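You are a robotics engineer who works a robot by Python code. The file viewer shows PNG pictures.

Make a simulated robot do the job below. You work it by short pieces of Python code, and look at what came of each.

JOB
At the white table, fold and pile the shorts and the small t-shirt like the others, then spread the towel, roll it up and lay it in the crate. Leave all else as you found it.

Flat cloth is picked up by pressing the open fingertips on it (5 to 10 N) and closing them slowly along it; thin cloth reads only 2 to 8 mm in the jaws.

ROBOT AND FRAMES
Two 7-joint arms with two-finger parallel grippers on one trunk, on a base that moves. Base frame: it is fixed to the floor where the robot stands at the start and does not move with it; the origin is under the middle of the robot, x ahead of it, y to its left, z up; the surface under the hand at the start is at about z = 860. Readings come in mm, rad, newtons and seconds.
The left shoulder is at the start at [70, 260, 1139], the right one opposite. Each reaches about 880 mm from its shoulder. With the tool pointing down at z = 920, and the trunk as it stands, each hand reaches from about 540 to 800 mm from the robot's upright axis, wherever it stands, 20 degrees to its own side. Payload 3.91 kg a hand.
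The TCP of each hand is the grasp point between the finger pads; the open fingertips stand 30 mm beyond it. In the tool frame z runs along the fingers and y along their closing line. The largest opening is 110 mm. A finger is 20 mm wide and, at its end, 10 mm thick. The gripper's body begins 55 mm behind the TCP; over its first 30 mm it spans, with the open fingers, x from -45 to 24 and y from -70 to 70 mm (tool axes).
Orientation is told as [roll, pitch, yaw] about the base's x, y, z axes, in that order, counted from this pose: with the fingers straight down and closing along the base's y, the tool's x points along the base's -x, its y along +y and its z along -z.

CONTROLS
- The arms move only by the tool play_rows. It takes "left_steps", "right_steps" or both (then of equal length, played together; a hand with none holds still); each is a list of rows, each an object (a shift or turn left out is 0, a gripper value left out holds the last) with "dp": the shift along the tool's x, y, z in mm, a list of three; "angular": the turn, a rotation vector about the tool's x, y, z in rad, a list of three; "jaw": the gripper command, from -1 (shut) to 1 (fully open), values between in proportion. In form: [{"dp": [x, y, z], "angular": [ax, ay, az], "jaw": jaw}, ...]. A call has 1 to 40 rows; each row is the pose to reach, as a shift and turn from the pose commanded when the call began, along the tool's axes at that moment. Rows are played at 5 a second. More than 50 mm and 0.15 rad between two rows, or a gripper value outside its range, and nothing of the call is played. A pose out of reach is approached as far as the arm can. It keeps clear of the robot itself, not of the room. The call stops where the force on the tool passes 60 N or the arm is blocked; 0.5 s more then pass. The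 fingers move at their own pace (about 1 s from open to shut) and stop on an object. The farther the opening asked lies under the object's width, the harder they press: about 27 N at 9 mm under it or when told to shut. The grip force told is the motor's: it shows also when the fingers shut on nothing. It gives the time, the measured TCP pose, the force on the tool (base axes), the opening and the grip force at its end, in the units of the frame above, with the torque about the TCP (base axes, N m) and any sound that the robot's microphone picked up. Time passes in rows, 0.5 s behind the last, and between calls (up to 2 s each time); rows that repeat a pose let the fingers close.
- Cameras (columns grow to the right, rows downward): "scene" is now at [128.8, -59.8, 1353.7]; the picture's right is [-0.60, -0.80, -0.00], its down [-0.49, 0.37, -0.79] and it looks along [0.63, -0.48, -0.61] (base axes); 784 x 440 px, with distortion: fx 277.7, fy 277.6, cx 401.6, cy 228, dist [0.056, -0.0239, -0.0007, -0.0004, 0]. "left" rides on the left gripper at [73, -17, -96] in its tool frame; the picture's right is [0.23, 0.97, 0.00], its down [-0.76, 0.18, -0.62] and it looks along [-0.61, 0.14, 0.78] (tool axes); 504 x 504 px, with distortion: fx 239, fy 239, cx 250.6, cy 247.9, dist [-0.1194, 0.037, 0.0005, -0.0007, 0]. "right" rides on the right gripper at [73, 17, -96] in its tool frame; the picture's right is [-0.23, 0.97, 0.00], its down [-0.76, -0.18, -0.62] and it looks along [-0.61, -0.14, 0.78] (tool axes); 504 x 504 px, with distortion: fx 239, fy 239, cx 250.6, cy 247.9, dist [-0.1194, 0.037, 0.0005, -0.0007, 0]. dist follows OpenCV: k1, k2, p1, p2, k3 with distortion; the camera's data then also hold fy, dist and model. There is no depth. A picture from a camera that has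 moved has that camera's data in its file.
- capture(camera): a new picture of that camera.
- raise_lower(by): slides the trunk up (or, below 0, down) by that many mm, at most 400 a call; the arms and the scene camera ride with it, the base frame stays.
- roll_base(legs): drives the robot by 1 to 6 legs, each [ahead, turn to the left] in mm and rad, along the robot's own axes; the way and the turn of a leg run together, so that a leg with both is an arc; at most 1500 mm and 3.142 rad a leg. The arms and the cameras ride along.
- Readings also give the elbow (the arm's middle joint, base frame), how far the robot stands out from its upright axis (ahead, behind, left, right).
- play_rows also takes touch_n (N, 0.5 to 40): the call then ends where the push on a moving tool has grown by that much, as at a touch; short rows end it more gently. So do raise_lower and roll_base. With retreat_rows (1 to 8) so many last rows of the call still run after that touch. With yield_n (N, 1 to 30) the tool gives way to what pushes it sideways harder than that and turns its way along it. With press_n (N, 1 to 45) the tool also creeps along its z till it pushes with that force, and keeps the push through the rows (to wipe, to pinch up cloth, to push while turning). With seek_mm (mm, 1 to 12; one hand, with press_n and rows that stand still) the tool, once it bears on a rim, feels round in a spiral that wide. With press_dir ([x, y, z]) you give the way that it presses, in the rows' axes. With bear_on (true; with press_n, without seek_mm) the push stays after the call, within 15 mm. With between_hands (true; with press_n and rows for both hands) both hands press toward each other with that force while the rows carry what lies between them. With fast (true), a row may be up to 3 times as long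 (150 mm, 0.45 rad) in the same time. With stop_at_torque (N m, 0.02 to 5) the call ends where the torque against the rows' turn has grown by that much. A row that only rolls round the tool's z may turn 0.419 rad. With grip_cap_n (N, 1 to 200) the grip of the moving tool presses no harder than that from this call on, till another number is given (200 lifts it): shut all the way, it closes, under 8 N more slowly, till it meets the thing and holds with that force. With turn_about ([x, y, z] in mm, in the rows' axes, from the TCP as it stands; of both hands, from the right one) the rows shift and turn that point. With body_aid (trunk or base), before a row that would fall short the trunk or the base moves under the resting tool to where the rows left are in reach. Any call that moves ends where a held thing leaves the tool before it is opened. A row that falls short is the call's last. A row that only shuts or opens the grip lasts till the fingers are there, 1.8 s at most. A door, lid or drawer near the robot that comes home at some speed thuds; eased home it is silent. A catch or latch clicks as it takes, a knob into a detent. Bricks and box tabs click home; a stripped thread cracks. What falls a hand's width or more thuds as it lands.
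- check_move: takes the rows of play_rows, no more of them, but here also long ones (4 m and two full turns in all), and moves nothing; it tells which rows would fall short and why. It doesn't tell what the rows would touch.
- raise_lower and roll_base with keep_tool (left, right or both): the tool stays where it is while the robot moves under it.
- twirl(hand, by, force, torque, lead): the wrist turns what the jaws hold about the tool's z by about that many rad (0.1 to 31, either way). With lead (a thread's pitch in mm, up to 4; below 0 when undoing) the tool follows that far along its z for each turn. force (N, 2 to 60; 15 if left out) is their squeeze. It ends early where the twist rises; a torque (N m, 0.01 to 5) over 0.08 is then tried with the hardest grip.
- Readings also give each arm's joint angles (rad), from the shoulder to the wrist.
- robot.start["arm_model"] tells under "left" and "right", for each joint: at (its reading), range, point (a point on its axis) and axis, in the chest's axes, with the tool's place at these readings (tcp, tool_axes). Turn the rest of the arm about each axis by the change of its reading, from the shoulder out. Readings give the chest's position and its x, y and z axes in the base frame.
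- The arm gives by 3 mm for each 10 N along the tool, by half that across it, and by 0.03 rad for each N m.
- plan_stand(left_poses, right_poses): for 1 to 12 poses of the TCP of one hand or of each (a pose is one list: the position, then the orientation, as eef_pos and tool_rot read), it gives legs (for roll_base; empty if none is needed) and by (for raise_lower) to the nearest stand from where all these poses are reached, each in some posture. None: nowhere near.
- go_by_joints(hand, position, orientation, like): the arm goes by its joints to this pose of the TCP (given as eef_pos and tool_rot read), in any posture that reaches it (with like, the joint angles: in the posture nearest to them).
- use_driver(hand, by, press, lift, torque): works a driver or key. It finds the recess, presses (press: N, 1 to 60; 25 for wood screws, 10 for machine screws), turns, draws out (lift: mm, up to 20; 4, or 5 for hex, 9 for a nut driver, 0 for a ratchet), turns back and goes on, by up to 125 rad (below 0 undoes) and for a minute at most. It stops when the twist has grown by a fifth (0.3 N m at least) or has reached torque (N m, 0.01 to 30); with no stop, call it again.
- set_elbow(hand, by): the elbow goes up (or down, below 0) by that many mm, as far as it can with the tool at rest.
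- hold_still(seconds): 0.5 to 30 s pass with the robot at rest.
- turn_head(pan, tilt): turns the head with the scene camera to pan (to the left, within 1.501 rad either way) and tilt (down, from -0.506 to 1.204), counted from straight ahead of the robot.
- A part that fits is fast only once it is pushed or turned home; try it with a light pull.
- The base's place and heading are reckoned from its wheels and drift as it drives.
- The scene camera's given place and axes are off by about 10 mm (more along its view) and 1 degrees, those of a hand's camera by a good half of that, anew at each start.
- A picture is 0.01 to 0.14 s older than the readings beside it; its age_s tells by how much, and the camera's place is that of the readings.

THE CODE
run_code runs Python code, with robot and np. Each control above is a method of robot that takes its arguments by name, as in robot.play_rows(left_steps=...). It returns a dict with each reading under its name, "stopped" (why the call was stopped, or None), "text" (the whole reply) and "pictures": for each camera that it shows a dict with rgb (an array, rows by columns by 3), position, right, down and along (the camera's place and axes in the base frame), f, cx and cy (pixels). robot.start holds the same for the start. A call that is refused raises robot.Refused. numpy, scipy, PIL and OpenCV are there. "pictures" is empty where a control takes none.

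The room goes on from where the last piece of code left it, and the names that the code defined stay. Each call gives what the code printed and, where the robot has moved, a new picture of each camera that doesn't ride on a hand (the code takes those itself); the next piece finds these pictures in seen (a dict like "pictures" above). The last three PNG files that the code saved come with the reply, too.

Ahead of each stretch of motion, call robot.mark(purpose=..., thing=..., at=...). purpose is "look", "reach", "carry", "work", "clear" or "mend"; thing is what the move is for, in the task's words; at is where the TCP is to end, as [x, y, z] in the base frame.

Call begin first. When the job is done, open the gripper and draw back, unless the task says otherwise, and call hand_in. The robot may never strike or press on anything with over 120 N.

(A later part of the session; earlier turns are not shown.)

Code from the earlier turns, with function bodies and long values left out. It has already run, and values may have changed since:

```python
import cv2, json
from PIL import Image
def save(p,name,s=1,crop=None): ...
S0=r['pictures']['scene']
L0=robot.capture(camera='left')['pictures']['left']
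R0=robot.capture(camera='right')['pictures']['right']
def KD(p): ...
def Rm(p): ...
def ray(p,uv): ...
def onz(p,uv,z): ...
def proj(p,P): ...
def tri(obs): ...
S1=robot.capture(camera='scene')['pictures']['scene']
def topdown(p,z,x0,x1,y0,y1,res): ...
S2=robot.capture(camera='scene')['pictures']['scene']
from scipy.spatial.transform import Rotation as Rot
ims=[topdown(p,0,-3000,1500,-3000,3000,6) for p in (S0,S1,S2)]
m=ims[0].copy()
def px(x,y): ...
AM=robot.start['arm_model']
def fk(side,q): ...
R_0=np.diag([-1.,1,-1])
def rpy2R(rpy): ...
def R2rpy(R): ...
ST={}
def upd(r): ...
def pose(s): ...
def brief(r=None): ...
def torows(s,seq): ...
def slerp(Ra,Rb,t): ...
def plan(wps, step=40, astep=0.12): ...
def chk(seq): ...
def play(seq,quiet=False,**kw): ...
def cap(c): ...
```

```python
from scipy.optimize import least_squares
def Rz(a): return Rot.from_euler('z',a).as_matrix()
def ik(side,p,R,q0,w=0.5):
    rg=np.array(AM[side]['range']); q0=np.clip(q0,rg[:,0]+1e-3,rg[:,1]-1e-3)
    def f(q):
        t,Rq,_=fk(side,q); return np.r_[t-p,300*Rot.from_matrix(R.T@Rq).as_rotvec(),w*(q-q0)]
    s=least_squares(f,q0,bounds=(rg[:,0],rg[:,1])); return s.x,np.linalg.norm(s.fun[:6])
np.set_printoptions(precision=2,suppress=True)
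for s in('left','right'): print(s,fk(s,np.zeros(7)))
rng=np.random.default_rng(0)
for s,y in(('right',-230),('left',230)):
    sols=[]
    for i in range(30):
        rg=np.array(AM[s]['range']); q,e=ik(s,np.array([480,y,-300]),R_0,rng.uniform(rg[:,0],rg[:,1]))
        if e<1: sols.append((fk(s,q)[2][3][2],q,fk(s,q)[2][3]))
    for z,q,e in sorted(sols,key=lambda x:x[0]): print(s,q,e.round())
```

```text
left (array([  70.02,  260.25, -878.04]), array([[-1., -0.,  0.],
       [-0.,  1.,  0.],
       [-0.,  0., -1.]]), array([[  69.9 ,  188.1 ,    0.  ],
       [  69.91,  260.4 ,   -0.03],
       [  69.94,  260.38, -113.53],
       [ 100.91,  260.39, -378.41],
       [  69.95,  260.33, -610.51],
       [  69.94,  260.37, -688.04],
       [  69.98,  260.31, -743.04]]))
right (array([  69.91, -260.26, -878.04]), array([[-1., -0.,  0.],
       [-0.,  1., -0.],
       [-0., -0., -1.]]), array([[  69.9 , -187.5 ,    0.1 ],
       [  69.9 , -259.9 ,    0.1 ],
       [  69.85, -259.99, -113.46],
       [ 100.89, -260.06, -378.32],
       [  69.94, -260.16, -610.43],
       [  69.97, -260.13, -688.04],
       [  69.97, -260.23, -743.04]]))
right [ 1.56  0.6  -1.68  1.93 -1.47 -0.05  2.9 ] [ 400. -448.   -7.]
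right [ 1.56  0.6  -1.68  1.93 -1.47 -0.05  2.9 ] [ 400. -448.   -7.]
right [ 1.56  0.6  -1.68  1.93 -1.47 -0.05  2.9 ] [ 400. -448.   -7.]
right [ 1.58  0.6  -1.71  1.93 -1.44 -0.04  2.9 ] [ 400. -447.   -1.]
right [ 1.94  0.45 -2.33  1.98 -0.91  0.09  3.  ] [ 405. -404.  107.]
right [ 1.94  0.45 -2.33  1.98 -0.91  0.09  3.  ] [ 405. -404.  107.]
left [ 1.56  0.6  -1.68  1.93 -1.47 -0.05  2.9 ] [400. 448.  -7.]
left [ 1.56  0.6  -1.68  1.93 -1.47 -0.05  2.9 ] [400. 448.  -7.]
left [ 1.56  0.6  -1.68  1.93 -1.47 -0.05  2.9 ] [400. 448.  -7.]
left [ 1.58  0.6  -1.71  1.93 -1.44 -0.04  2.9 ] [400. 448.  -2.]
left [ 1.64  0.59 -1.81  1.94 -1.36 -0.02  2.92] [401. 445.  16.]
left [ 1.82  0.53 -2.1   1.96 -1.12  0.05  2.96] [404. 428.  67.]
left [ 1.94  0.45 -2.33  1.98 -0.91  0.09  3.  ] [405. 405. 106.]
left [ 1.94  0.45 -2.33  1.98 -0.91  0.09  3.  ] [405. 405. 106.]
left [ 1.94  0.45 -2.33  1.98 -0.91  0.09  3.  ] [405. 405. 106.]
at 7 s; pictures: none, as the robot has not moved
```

```python
def axes(side,q):
    m=AM[side]; R=np.eye(3); out=[]
    for i in range(7):
        ax=np.array(m['axis'][i]); ax/=np.linalg.norm(ax); out.append(R@ax)
        R=R@Rot.from_rotvec(ax*(q[i]-m['at'][i])).as_matrix()
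    return np.array(out)
print(axes('left',np.zeros(7))); print(axes('right',np.zeros(7)))
print(fk('right',[0,0,0,1.5,0,0,0]))
def allik(s,p,R,n=40,seed=0):
    rng=np.random.default_rng(seed); sols=[]; rg=np.array(AM[s]['range'])
    for i in range(n):
        q,e=ik(s,np.array(p,float),R,rng.uniform(rg[:,0],rg[:,1]),w=0.3)
        if e<1 and all(np.abs(q-x[0]).max()>0.25 for x in sols): sols.append((q,fk(s,q)[2][3]))
    return sorted(sols,key=lambda x:x[1][2])
for p in([480,-230,-300],[600,-230,-400],[450,-230,-500],[650,-230,-250]):
  for yaw in(0,1.57,-1.57,3.14):
    print(p,yaw)
    for q,e in allik('right',p,Rz(yaw)@R_0,25): print('   ',q,e.round())
```

```text
[[ 0. -1.  0.]
 [ 1.  0.  0.]
 [-0.  0.  1.]
 [ 0. -1. -0.]
 [ 1.  0.  0.]
 [ 0. -1. -0.]
 [-0. -0.  1.]]
[[ 0. -1.  0.]
 [-1.  0. -0.]
 [ 0. -0. -1.]
 [ 0. -1.  0.]
 [-1. -0. -0.]
 [ 0. -1.  0.]
 [ 0. -0. -1.]]
(array([ 597.17, -260.13, -444.57]), array([[-0.07, -0.  ,  1.  ],
       [-0.  ,  1.  ,  0.  ],
       [-1.  , -0.  , -0.07]]), array([[  69.9 , -187.5 ,    0.1 ],
       [  69.9 , -259.9 ,    0.1 ],
       [  69.85, -259.99, -113.46],
       [ 100.89, -260.06, -378.32],
       [ 330.23, -260.1 , -425.61],
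       [ 407.65, -260.05, -431.07],
       [ 462.51, -260.13, -434.96]]))
[480, -230, -300] 0
    [ 1.56  0.6  -1.68  1.93 -1.47 -0.05  2.9 ] [ 400. -448.   -7.]
    [ 1.94  0.45 -2.33  1.98 -0.91  0.09  3.  ] [ 405. -404.  107.]
[480, -230, -300] 1.57
    [ 1.56  0.6  -1.68  1.93 -1.47 -0.05  1.33] [ 400. -448.   -7.]
    [ 2.05  0.33 -2.57  1.99 -0.66  0.13  1.49] [ 404. -366.  145.]
[480, -230, -300] -1.57
    [ 1.56  0.6  -1.68  1.93 -1.47 -0.05 -1.81] [ 400. -448.   -7.]
[480, -230, -300] 3.14
    [ 1.56  0.6  -1.68  1.93 -1.47 -0.05 -0.24] [ 400. -448.   -7.]
    [ 2.05  0.33 -2.57  1.99 -0.66  0.13 -0.08] [ 404. -367.  145.]
[600, -230, -400] 0
    [ 0.6   0.04 -0.26  1.36  0.47 -1.98 -0.24] [ 309. -267. -294.]
    [ 0.63 -0.15  0.31  1.31 -0.76 -2.01  0.54] [ 316. -214. -286.]
    [ 0.64  0.08 -0.4   1.31  0.76 -2.01 -0.43] [ 319. -278. -286.]
    [ 1.27  0.38 -1.42  1.09 -1.47 -0.26  2.25] [ 418. -372. -104.]
    [ 1.72 -0.32  2.57  1.33  0.66  0.33 -2.67] [ 434. -156.   27.]
    [ 1.72  0.21 -2.57  1.34 -0.64  0.34  2.79] [ 444. -321.   29.]
[600, -230, -400] 1.57
    [ 0.58 -0.   -0.13  1.38  0.19 -1.97 -1.63] [ 304. -255. -299.]
    [ 0.59 -0.09  0.13  1.37 -0.37 -1.97 -1.28] [ 305. -230. -296.]
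    [ 0.63 -0.15  0.31  1.31 -0.76 -2.01 -1.03] [ 315. -214. -286.]
    [ 0.64  0.08 -0.4   1.31  0.76 -2.01 -2.  ] [ 319. -278. -286.]
    [ 1.27  0.38 -1.42  1.09 -1.47 -0.26  0.68] [ 418. -372. -104.]
    [ 1.42  0.38 -1.8   1.18 -1.26 -0.02  0.81] [ 428. -371.  -60.]
    [ 1.63 -0.4   2.32  1.29  0.88  0.24  2.19] [ 428. -133.    2.]
    [ 1.72  0.21 -2.57  1.34 -0.64  0.34  1.22] [ 444. -321.   29.]
[600, -230, -400] -1.57
    [ 0.59  0.   -0.15  1.38  0.23 -1.97  1.48] [ 304. -257. -298.]
    [ 0.58 -0.07  0.07  1.38 -0.26 -1.97  1.79] [ 304. -235. -298.]
    [ 0.63 -0.15  0.31  1.31 -0.76 -2.01  2.11] [ 315. -214. -286.]
    [ 1.32  0.38 -1.55  1.12 -1.4  -0.18 -2.42] [ 421. -373.  -89.]
    [ 1.57  0.33 -2.15  1.26 -1.01  0.17 -2.17] [ 436. -357.  -18.]
    [ 1.72 -0.32  2.57  1.33  0.66  0.33 -1.1 ] [ 434. -156.   27.]
[600, -230, -400] 3.14
    [ 0.58 -0.05  0.01  1.38 -0.13 -1.96 -3.  ] [ 303. -241. -299.]
    [ 0.59  0.03 -0.22  1.37  0.38 -1.97  2.96] [ 307. -263. -296.]
    [ 0.64  0.08 -0.4   1.31  0.76 -2.01  2.72] [ 319. -278. -286.]
    [ 1.27  0.38 -1.42  1.09 -1.47 -0.26 -0.89] [ 418. -372. -104.]
    [ 1.4   0.38 -1.73  1.16 -1.3  -0.06 -0.78] [ 426. -372.  -68.]
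    [ 1.66 -0.38  2.4   1.3   0.81  0.27  0.57] [ 430. -140.   10.]
    [ 1.72  0.21 -2.57  1.34 -0.64  0.33 -0.35] [ 444. -321.   29.]
[450, -230, -500] 0
    [ 0.18  0.14 -0.39  1.72  0.63 -1.9  -0.25] [ 164. -300. -366.]
    [ 0.28 -0.32  0.59  1.64 -1.27 -2.01  0.72] [ 195. -157. -343.]
    [ 0.33  0.27 -0.75  1.64  1.28 -2.01 -0.56] [ 210. -342. -343.]
    [ 0.92  0.56 -1.37  1.61 -1.42 -0.54  2.52] [ 343. -435. -198.]
    [ 1.1   0.56 -1.67  1.65 -1.23 -0.42  2.6 ] [ 368. -436. -157.]
    [ 1.54  0.3  -2.57  1.73 -0.58 -0.16  2.93] [ 435. -356.  -36.]
[450, -230, -500] 1.57
    [ 0.13  0.05 -0.19  1.75  0.24 -1.87 -1.61] [ 149. -272. -371.]
    [ 0.15 -0.15  0.21  1.73 -0.59 -1.89 -1.19] [ 155. -209. -366.]
    [ 0.23  0.2  -0.54  1.69  0.93 -1.93 -1.96] [ 182. -320. -358.]
    [ 0.28 -0.32  0.59  1.64 -1.27 -2.01 -0.85] [ 195. -157. -343.]
    [ 0.96  0.56 -1.44  1.62 -1.38 -0.51  0.97] [ 348. -436. -188.]
    [ 1.22  0.54 -1.9   1.67 -1.09 -0.34  1.1 ] [ 386. -428. -125.]
    [ 1.54  0.3  -2.57  1.73 -0.58 -0.16  1.36] [ 435. -356.  -36.]
[450, -230, -500] -1.57
    [ 0.12 -0.05  0.    1.75 -0.17 -1.87  1.74] [ 146. -241. -371.]
    [ 0.13  0.06 -0.22  1.74  0.29 -1.88  1.5 ] [ 151. -275. -371.]
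    [ 0.13 -0.12  0.14  1.74 -0.45 -1.88  1.88] [ 151. -219. -369.]
    [ 0.19 -0.22  0.35  1.7  -0.87 -1.92  2.09] [ 167. -188. -360.]
    [ 0.98  0.57 -1.46  1.62 -1.36 -0.5  -2.17] [ 350. -437. -185.]
    [ 1.14  0.56 -1.74  1.65 -1.19 -0.4  -2.09] [ 374. -434. -146.]
[450, -230, -500] 3.14
    [ 0.12 -0.04 -0.02  1.75 -0.12 -1.87 -3.  ] [ 146. -245. -372.]
    [ 0.15  0.09 -0.28  1.74  0.43 -1.88  3.  ] [ 155. -286. -369.]
    [ 0.22  0.19 -0.51  1.7   0.88 -1.93  2.78] [ 178. -316. -360.]
    [ 0.88  0.55 -1.29  1.6  -1.47 -0.57 -0.63] [ 336. -433. -208.]
    [ 1.05  0.57 -1.58  1.64 -1.29 -0.46 -0.56] [ 360. -437. -169.]
    [ 1.54  0.3  -2.57  1.73 -0.58 -0.16 -0.21] [ 435. -356.  -36.]
[650, -230, -250] 0
    [ 1.68  0.29 -1.8   0.98 -1.47  0.2   2.26] [ 440. -338.   34.]
    [ 1.95 -0.27  2.57  1.22  0.81  0.62 -2.58] [ 422. -174.  114.]
    [ 1.96  0.17 -2.57  1.24 -0.77  0.64  2.71] [ 428. -306.  118.]
[650, -230, -250] 1.57
    [ 1.68  0.29 -1.8   0.98 -1.47  0.2   0.69] [ 440. -338.   34.]
    [ 1.68 -0.39  1.81  0.98  1.47  0.2   2.56] [ 430. -144.   34.]
    [ 1.95 -0.27  2.57  1.23  0.81  0.62  2.13] [ 422. -174.  114.]
    [ 1.96  0.17 -2.57  1.24 -0.77  0.64  1.15] [ 428. -306.  118.]
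[650, -230, -250] -1.57
    [ 1.68  0.29 -1.8   0.98 -1.47  0.2  -2.45] [ 440. -338.   34.]
    [ 1.71 -0.39  1.87  1.    1.43  0.24 -0.61] [ 429. -145.   40.]
    [ 1.95 -0.27  2.57  1.23  0.81  0.62 -1.01] [ 422. -174.  114.]
[650, -230, -250] 3.14
    [ 1.68  0.29 -1.8   0.98 -1.47  0.2  -0.88] [ 440. -338.   34.]
    [ 1.92 -0.3   2.47  1.2   0.92  0.58  0.63] [ 423. -167.  104.]
    [ 1.96  0.17 -2.57  1.24 -0.77  0.64 -0.42] [ 428. -306.  118.]
at 7 s; pictures: none, as the robot has not moved
```

```python
robot.mark(purpose='reach',thing='the long side of the white table, round the post',at=[210,-280,1124])
upd(robot.turn_head(pan=-1.5,tilt=0.6))
r=upd(robot.roll_base(legs=[[-190,-0.15]])); brief(r)
S3=cap('scene'); save(S3,'s.png',2); print(S3['position'])
```

```text
left [255.0, -103.9, 1124.1] [0.002, 0.0, -0.145] F [-0.2, 0.4, 0.0] gap 110.0 gf 0.1 elb [99.0, 126.0, 1444.0] q [2.621, -0.227, -2.292, 1.587, -0.468, 0.993, -2.695]
right [194.3, -280.1, 1123.5] [0.0, 0.002, -0.148] F [0.0, -0.2, -0.3] gap 110.0 gf 0.2 elb [35.0, -473.0, 1382.0] q [-0.714, 2.543, 1.269, 2.086, -1.408, 0.705, 3.009]
t 11.9 base [-190.4, 16.8, -0.144] out [510.0, 280.0, 330.0, 520.0] chest [-186.9, 13.8, 1138.5]
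[-144.9  -94.2 1359.2]
at 12 s; pictures: scene, s.png
```

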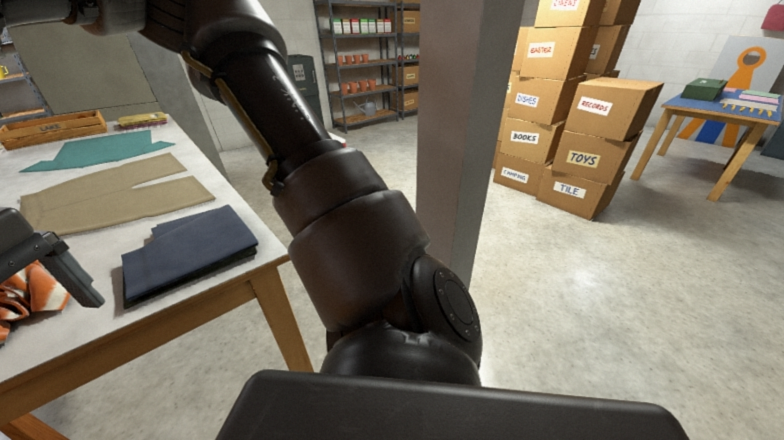

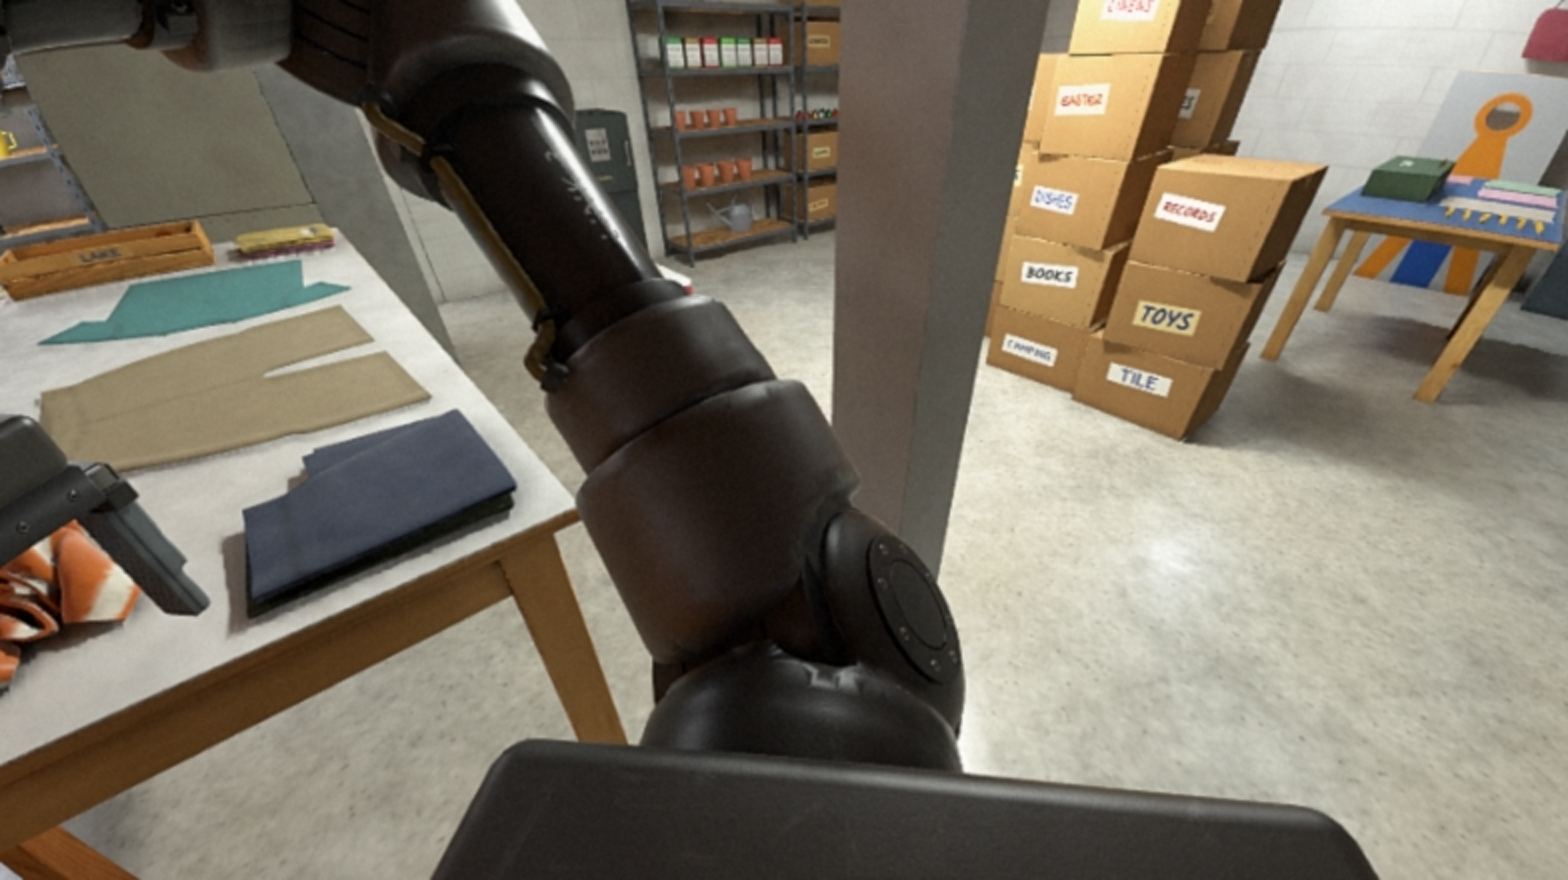

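```python
def tri2(obs):
    A=np.zeros((2,2));b=np.zeros(2)
    for p,uv in obs:
        d=ray(p,np.array(uv)/2)[0][:2];d/=np.linalg.norm(d);M=np.eye(2)-np.outer(d,d);A+=M;b+=M@p['position'][:2]
    return np.linalg.solve(A,b)
PL=tri2([(S1,(1150,170)),(S3,(838,170))]);PM=tri2([(S1,(1310,200)),(S3,(945,200))]);PR=tri2([(S1,(1372,170)),(S3,(1018,170))])
print(PL,PM,PR)
print('table corner',onz(S3,(582/2,506/2),860),tri([(S3,(582/2,506/2)),(S0,(320+1345/4,50+990/4))]))
print('far corner',onz(S3,(335/2,228/2),860),tri([(S3,(335/2,228/2)),(S1,(260,213/2))]))
print('box',tri([(S3,(1182/2,440/2)),(S1,(1357/2,240))]))
print('shorts hem',tri([(S3,(430/2,399/2)),(S1,(637/2,380/2)),(S0,(320+1044/4,50+541/4))]))
for n,uv in dict(box=(1182,440),box2=(988,362),tl=(1268,358),tl2=(1427,402)).items(): print(n,onz(S3,np.array(uv)/2,0))
im=topdown(S3,860,-200,2200,-2700,0,2.5); Image.fromarray(im).save('f.png')
```

```text
[-229.04 -727.67] [-312.28 -625.43] [-405.34 -700.33]
table corner [[ 116.03 -721.84  860.  ]] (array([ 114.58, -719.61,  867.05]), [4.1589847243739415, 4.158984724374093])
far corner [[ 1402.35 -2430.67   860.  ]] (array([ 1150.36, -2050.43,   950.16]), [8.760156135817056, 8.760156135816972])
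box (array([-1871.27, -1952.52,    83.82]), [0.5585021816502217, 0.5585021816504592])
shorts hem (array([ 418.79, -984.01,  906.81]), [8.600767844971395, 3.6750265026768156, 10.53265025686463])
box [[-1985.41 -2075.71     0.  ]]
box2 [[-1423.82 -2946.96     0.  ]]
tl [[-2992.13 -2857.08     0.  ]]
tl2 [[-3370.69 -2311.82     0.  ]]
at 12 s; pictures: f.png
```

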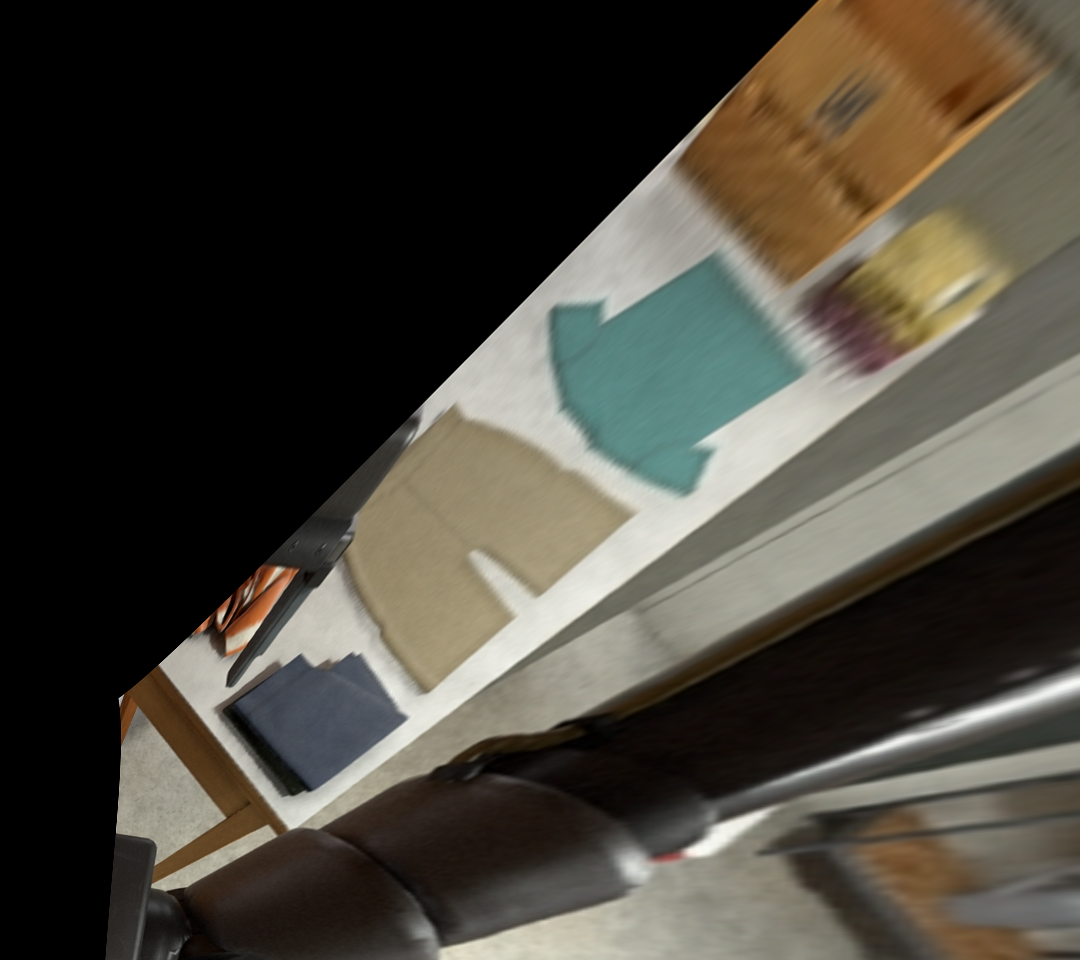

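```python
robot.mark(purpose='reach',thing='the long side of the white table, round the post',at=[-1150,100,1124])
r=upd(robot.roll_base(legs=[[-520,-0.25],[0,-2.1]])); brief(r)
upd(robot.turn_head(pan=0.0,tilt=0.75))
S4=cap('scene'); save(S4,'s.png',2)
```

```text
left [-1086.3, -82.6, 1124.5] [0.002, -0.002, -2.482] F [0.0, 0.0, 0.0] gap 110.0 gf 0.2 elb [-813.9, -130.0, 1444.0] q [2.623, -0.225, -2.292, 1.588, -0.468, 0.993, -2.695]
right [-1171.7, 83.1, 1124.0] [0.0, 0.0, -2.484] F [0.2, 0.4, 0.3] gap 110.0 gf 0.1 elb [-1201.0, 331.0, 1382.0] q [-0.712, 2.545, 1.269, 2.086, -1.407, 0.705, 3.009]
t 19.9 base [-697.8, 154.1, -2.481] out [510.0, 280.0, 330.0, 520.0] chest [-695.7, 154.6, 1138.4]
at 22 s; pictures: scene, s.png
```

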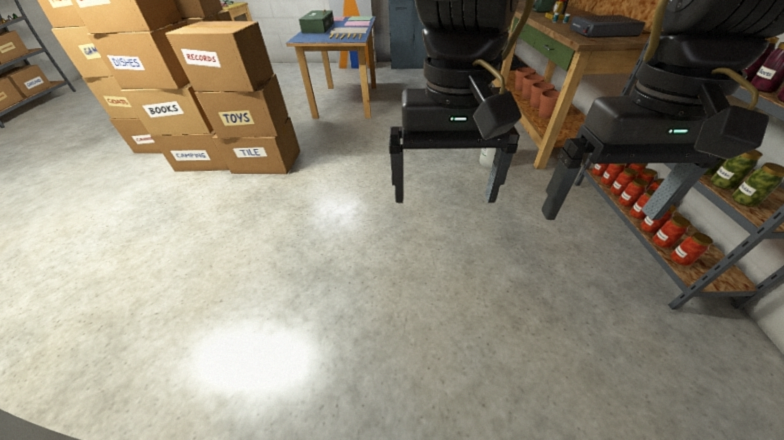

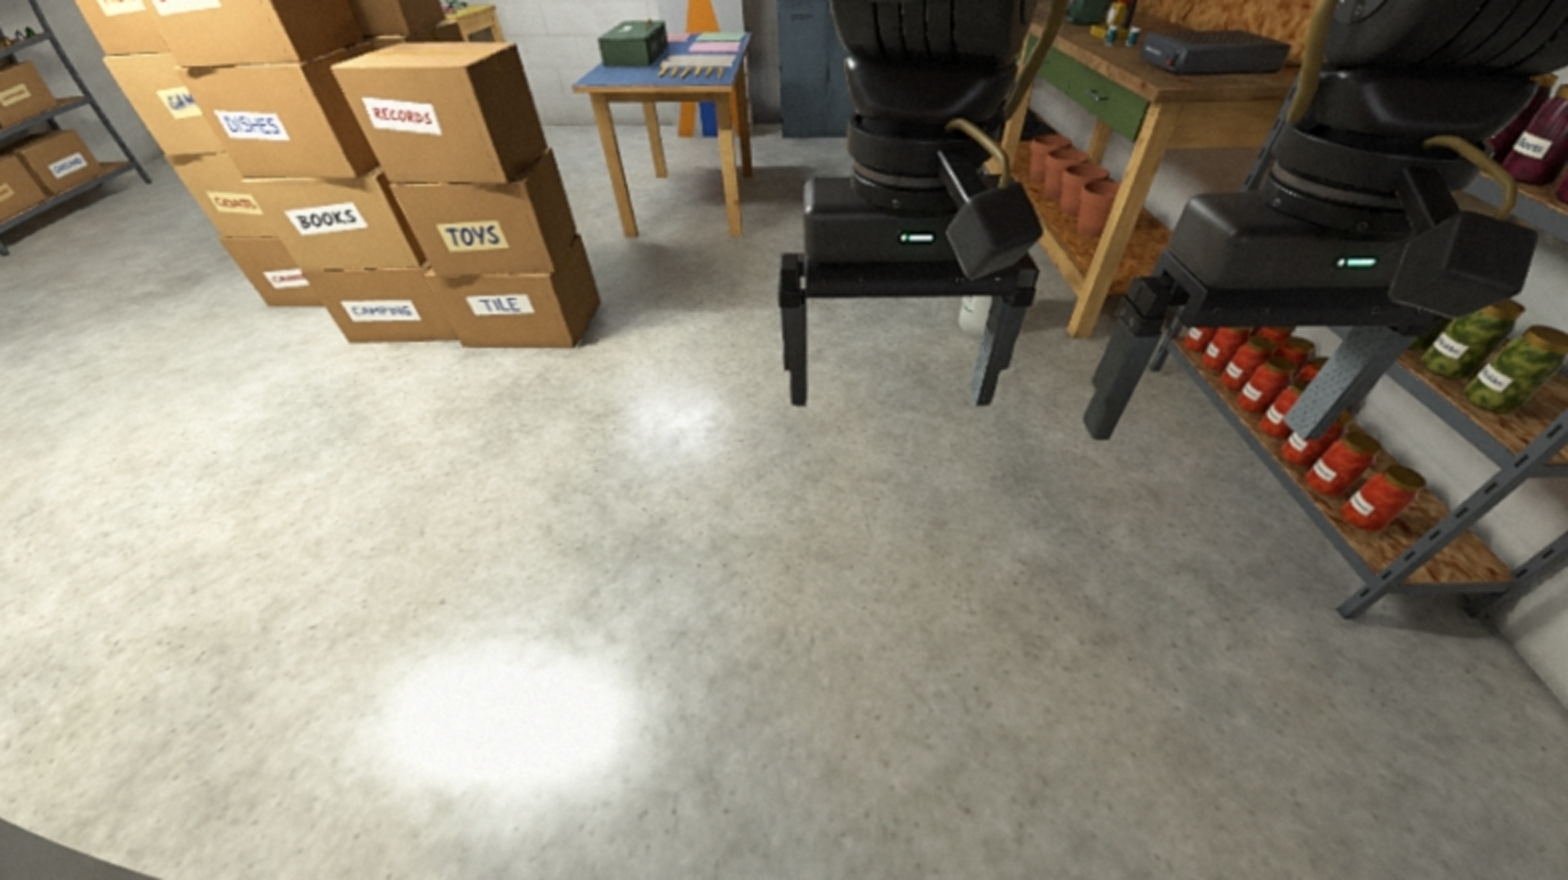

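```python
TH=0.646; TO=np.array([116.,-722.,0]); 
def T2W(p): 
    p=np.array(p,float); return Rz(TH)@p+TO
def W2T(p): return (np.array(p,float)-TO)@Rz(TH)
def simlegs(x,y,h,legs):
    out=[]
    for d,t in legs:
        for k in range(20):
            x+=d/20*np.cos(h+t/40); y+=d/20*np.sin(h+t/40); h+=t/20; out.append((x,y,h))
    return np.array(out)
x,y,h=ST['robot x, y, heading']
dl=TH-h
def f(v):
    e=simlegs(x,y,h,[[v[0],0]]+[[v[1]/3,dl/3]]*3+[[100,0]])[-1]; return W2T([e[0],e[1],0])[:2]-[-430,-740]
v=least_squares(f,[300,2900]).x; legs=[[v[0],0]]+[[v[1]/3,dl/3]]*3+[[100,0]]
P=simlegs(x,y,h,legs); print(legs,'post',np.hypot(P[:,0]+317,P[:,1]+714).min(),'box',np.hypot(P[:,0]+1760,P[:,1]+2417).min(),np.hypot(P[:,0]+1985,P[:,1]+2075).min())
sh=onz(S4,[(672,306),(577,185),(540,168)],0); print(sh,[np.hypot(P[:,0]-s[0],P[:,1]-s[1]).min() for s in sh])
robot.mark(purpose='reach',thing='the shorts on the white table',at=T2W([0,-800,1124]).tolist())
r=upd(robot.roll_base(legs=[[float(a),float(b)] for a,b in legs])); brief(r)
```

```text
[[np.float64(423.59984743456005), 0], [np.float64(1001.227241278786), 1.0416666666666667], [np.float64(1001.227241278786), 1.0416666666666667], [np.float64(1001.227241278786), 1.0416666666666667], [100, 0]] post 918.6644448266869 box 1076.3674041239312 1001.3098685906918
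[[-2346.95   697.05     0.  ]
 [-3254.28    18.1      0.  ]
 [-3345.02  -310.73     0.  ]] [np.float64(1503.1741612750232), np.float64(1988.0110737819234), np.float64(1995.6686656816353)]
left [599.0, -1298.2, 1125.2] [0.002, -0.003, 0.677] F [-0.2, -0.3, -0.1] gap 110.0 gf 0.1 elb [327.0, -1254.0, 1444.0] q [2.623, -0.225, -2.292, 1.588, -0.468, 0.993, -2.693]
right [687.0, -1462.1, 1124.8] [0.0, -0.002, 0.674] F [-0.2, -0.4, 0.1] gap 110.0 gf 0.0 elb [721.0, -1708.0, 1382.0] q [-0.71, 2.545, 1.267, 2.086, -1.405, 0.707, 3.011]
t 40.3 base [207.1, -1543.1, 0.673] out [500.0, 280.0, 330.0, 520.0] chest [212.4, -1541.5, 1138.5]
>> cut short: leg 2, 3, 4
at 40 s; pictures: scene
```

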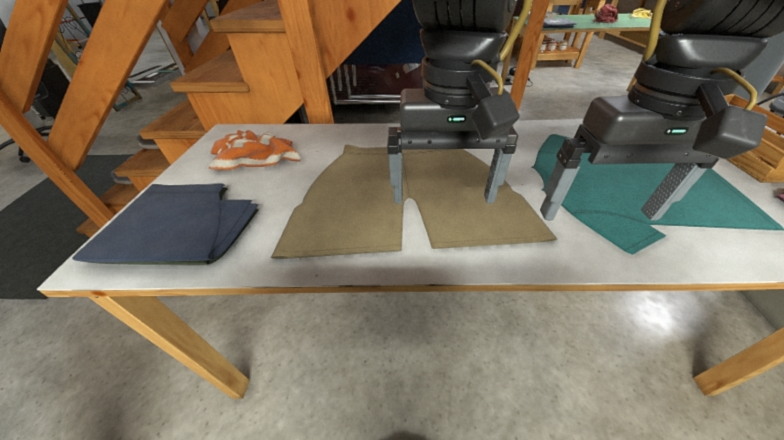

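```python
S5=cap('scene'); L5=cap('left'); R5=cap('right')
robot.mark(purpose='reach',thing='the shorts (trunk to working height)',at=[599,-1298,1345])
r=upd(robot.raise_lower(by=220)); brief(r)
S6=cap('scene'); L6=cap('left'); R6=cap('right')
save(S6,'s.png',2); save(L6,'l.png',2); save(S5,'s5.png',4,(30,110,330,310))
```

```text
left [600.7, -1297.3, 1343.5] [0.002, -0.002, 0.677] F [-0.3, 0.4, 0.1] gap 110.0 gf 0.1 elb [328.0, -1254.0, 1664.0] q [2.621, -0.227, -2.29, 1.588, -0.469, 0.991, -2.695]
right [688.0, -1460.9, 1343.9] [0.0, 0.0, 0.674] F [0.0, 0.0, -0.1] gap 110.0 gf 0.1 elb [722.0, -1708.0, 1602.0] q [-0.712, 2.545, 1.271, 2.087, -1.407, 0.707, 3.012]
t 43.6 base [207.1, -1543.1, 0.673] out [510.0, 280.0, 330.0, 520.0] chest [213.9, -1540.5, 1358.4]
at 44 s; pictures: scene, s.png, l.png, s5.png
```

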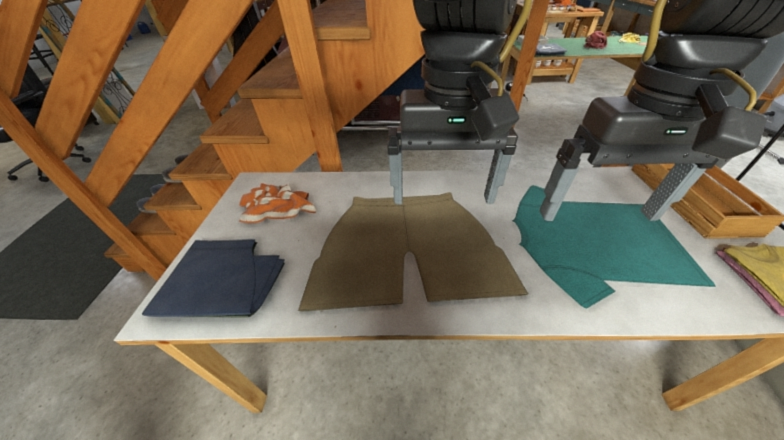

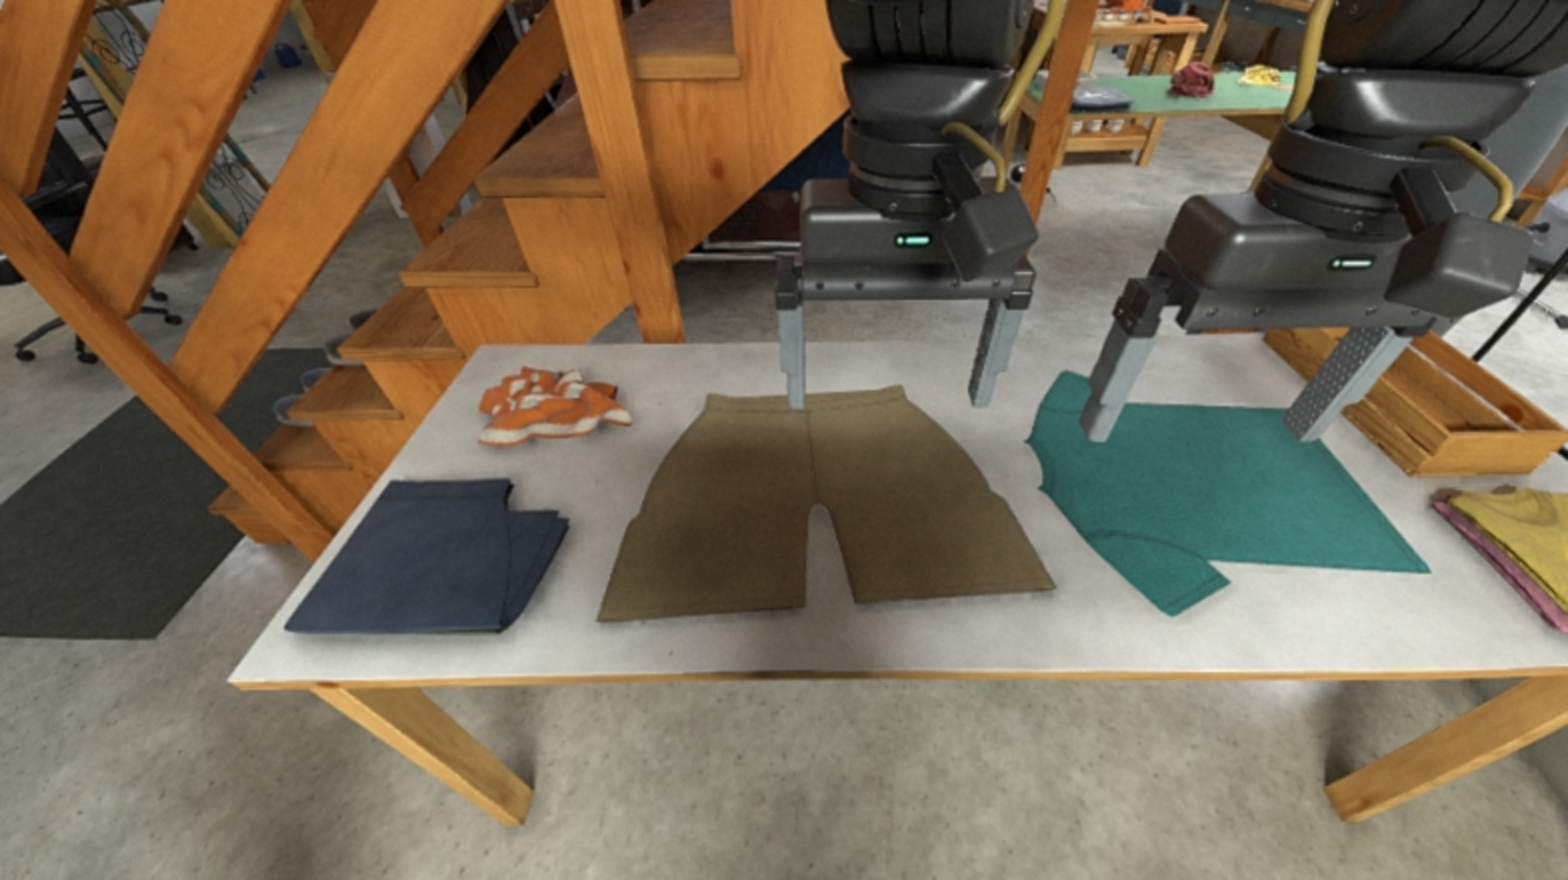

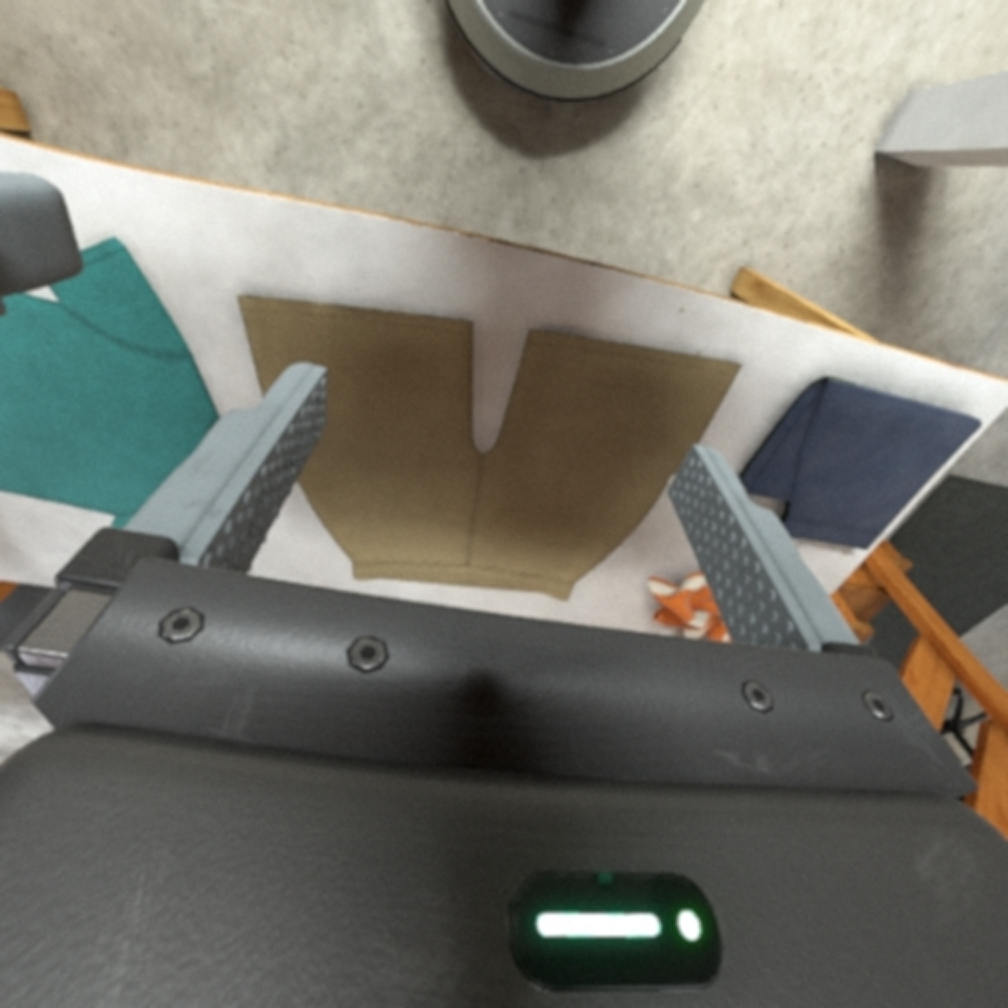

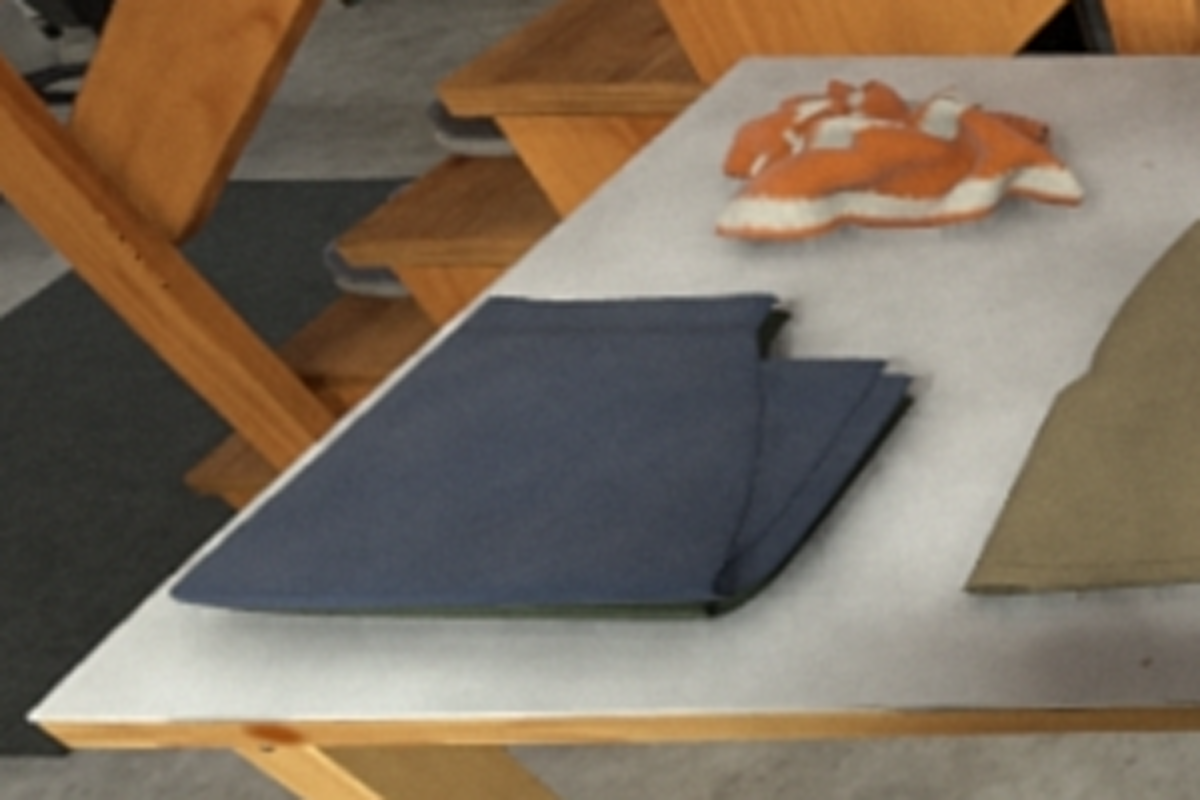

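```python
np.set_printoptions(precision=1,suppress=True)
pts={'hemL':[(S5,(271.5,257.5)),(S6,(299,310.5)),(L6,(370.5,182))],
'hemR':[(S5,(557,239)),(S6,(528,294)),(L6,(119,148))],
'inL':[(S5,(401.5,250)),(S6,(402.5,303)),(L6,(264,165.5))],
'inR':[(S5,(431.5,248)),(S6,(427.5,301.5)),(L6,(236,160.5))],
'waistL':[(S5,(345.5,145)),(S6,(353.5,197)),(L6,(283.5,300))],
'waistR':[(S6,(451,193)),(L6,(177.5,289))],
'sleeve':[(S5,(632,254)),(S6,(586,308)),(L6,(58,118.5))],
'tcorner':[(S5,(36.5,289.3)),(S6,(114,340.5))],
'blue':[(S5,(72.5,258.5)),(S6,(142.5,314.5)),(L6,(490,210.5))]}
for k,o in pts.items():
    X,e=tri(o); print(k,X,np.round(e,1),[onz(p,uv,865)[0][:2] for p,uv in o])
def tmap(p,z=862,a0=-60,a1=860,b0=100,b1=-2300,res=1.6,grid=True):
    As=np.arange(a1,a0,-res); Bs=np.arange(b0,b1,-res)
    A,B=np.meshgrid(As,Bs,indexing='ij')
    P=np.c_[A.ravel(),B.ravel(),np.full(A.size,z)]@Rz(TH).T+TO
    uv=proj(p,P).reshape(A.shape+(2,)).astype('float32')
    im=cv2.remap(p['rgb'],uv[...,0],uv[...,1],cv2.INTER_CUBIC)
    if grid:
        for a in np.arange(np.ceil(a0/100)*100,a1,100):
            cv2.putText(im,'%d'%a,(2,int((a1-a)/res)+4),0,0.45,(255,255,0),1)
            for b in np.arange(np.floor(b0/100)*100,b1,-100): cv2.drawMarker(im,(int(round((b0-b)/res)),int(round((a1-a)/res))),(255,0,255),cv2.MARKER_CROSS,7,1)
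        for b in np.arange(np.floor(b0/100)*100,b1,-100): cv2.putText(im,'%d'%b,(int((b0-b)/res)-20,12),0,0.42,(255,255,0),1)
    return im
def sv(im,n): Image.fromarray(im).save(n)
sv(np.vstack([tmap(S6),tmap(L6)]),'f.png'); sv(np.vstack([tmap(S5),tmap(R6)]),'g.png'); save(R6,'r.png',2)
```

```text
hemL [ 461.2 -994.   896.3] [2.7 3.5 1.6] [array([ 467.7, -962.6]), array([ 470.9, -970.5]), array([ 455.5, -975. ])]
hemR [  883.6 -1439.9   899.1] [ 6.4  9.3 15.2] [array([  928.9, -1445.6]), array([  920.4, -1446.8]), array([  895.2, -1430.4])]
inL [  650.1 -1190.    892.5] [2.8 4.2 5. ] [array([  667.7, -1177.2]), array([  667.4, -1181.1]), array([  652.2, -1177. ])]
inR [  693.1 -1240.9   897. ] [2.6 5.7 6. ] [array([  716.7, -1228.3]), array([  716., -1234.]), array([  698. , -1228.6])]
waistL [ 856.4 -799.   940.1] [4.6 9.8 6.3] [array([ 948.6, -687.9]), array([ 933.5, -707.9]), array([ 893.6, -720.6])]
waistR [  886.8 -1169.3  1123.2] [3.6 3.6] [array([ 1212.1, -1011.3]), array([ 1161.7, -1007.8])]
sleeve [  944.  -1573.    888.8] [ 8.9 10.3 18.8] [array([  982.8, -1588.9]), array([  975.8, -1586.1]), array([  948.4, -1562.8])]
tcorner [ 136.6 -692.7  877.8] [2.4 2.4] [array([ 129. , -672.5]), array([ 135.4, -677.9])]
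blue [ 213.3 -715.1  914.3] [3.  5.5 6.8] [array([ 197.3, -626.9]), array([ 206. , -650.8]), array([ 185.7, -666.4])]
at 44 s; pictures: f.png, g.png, r.png
```

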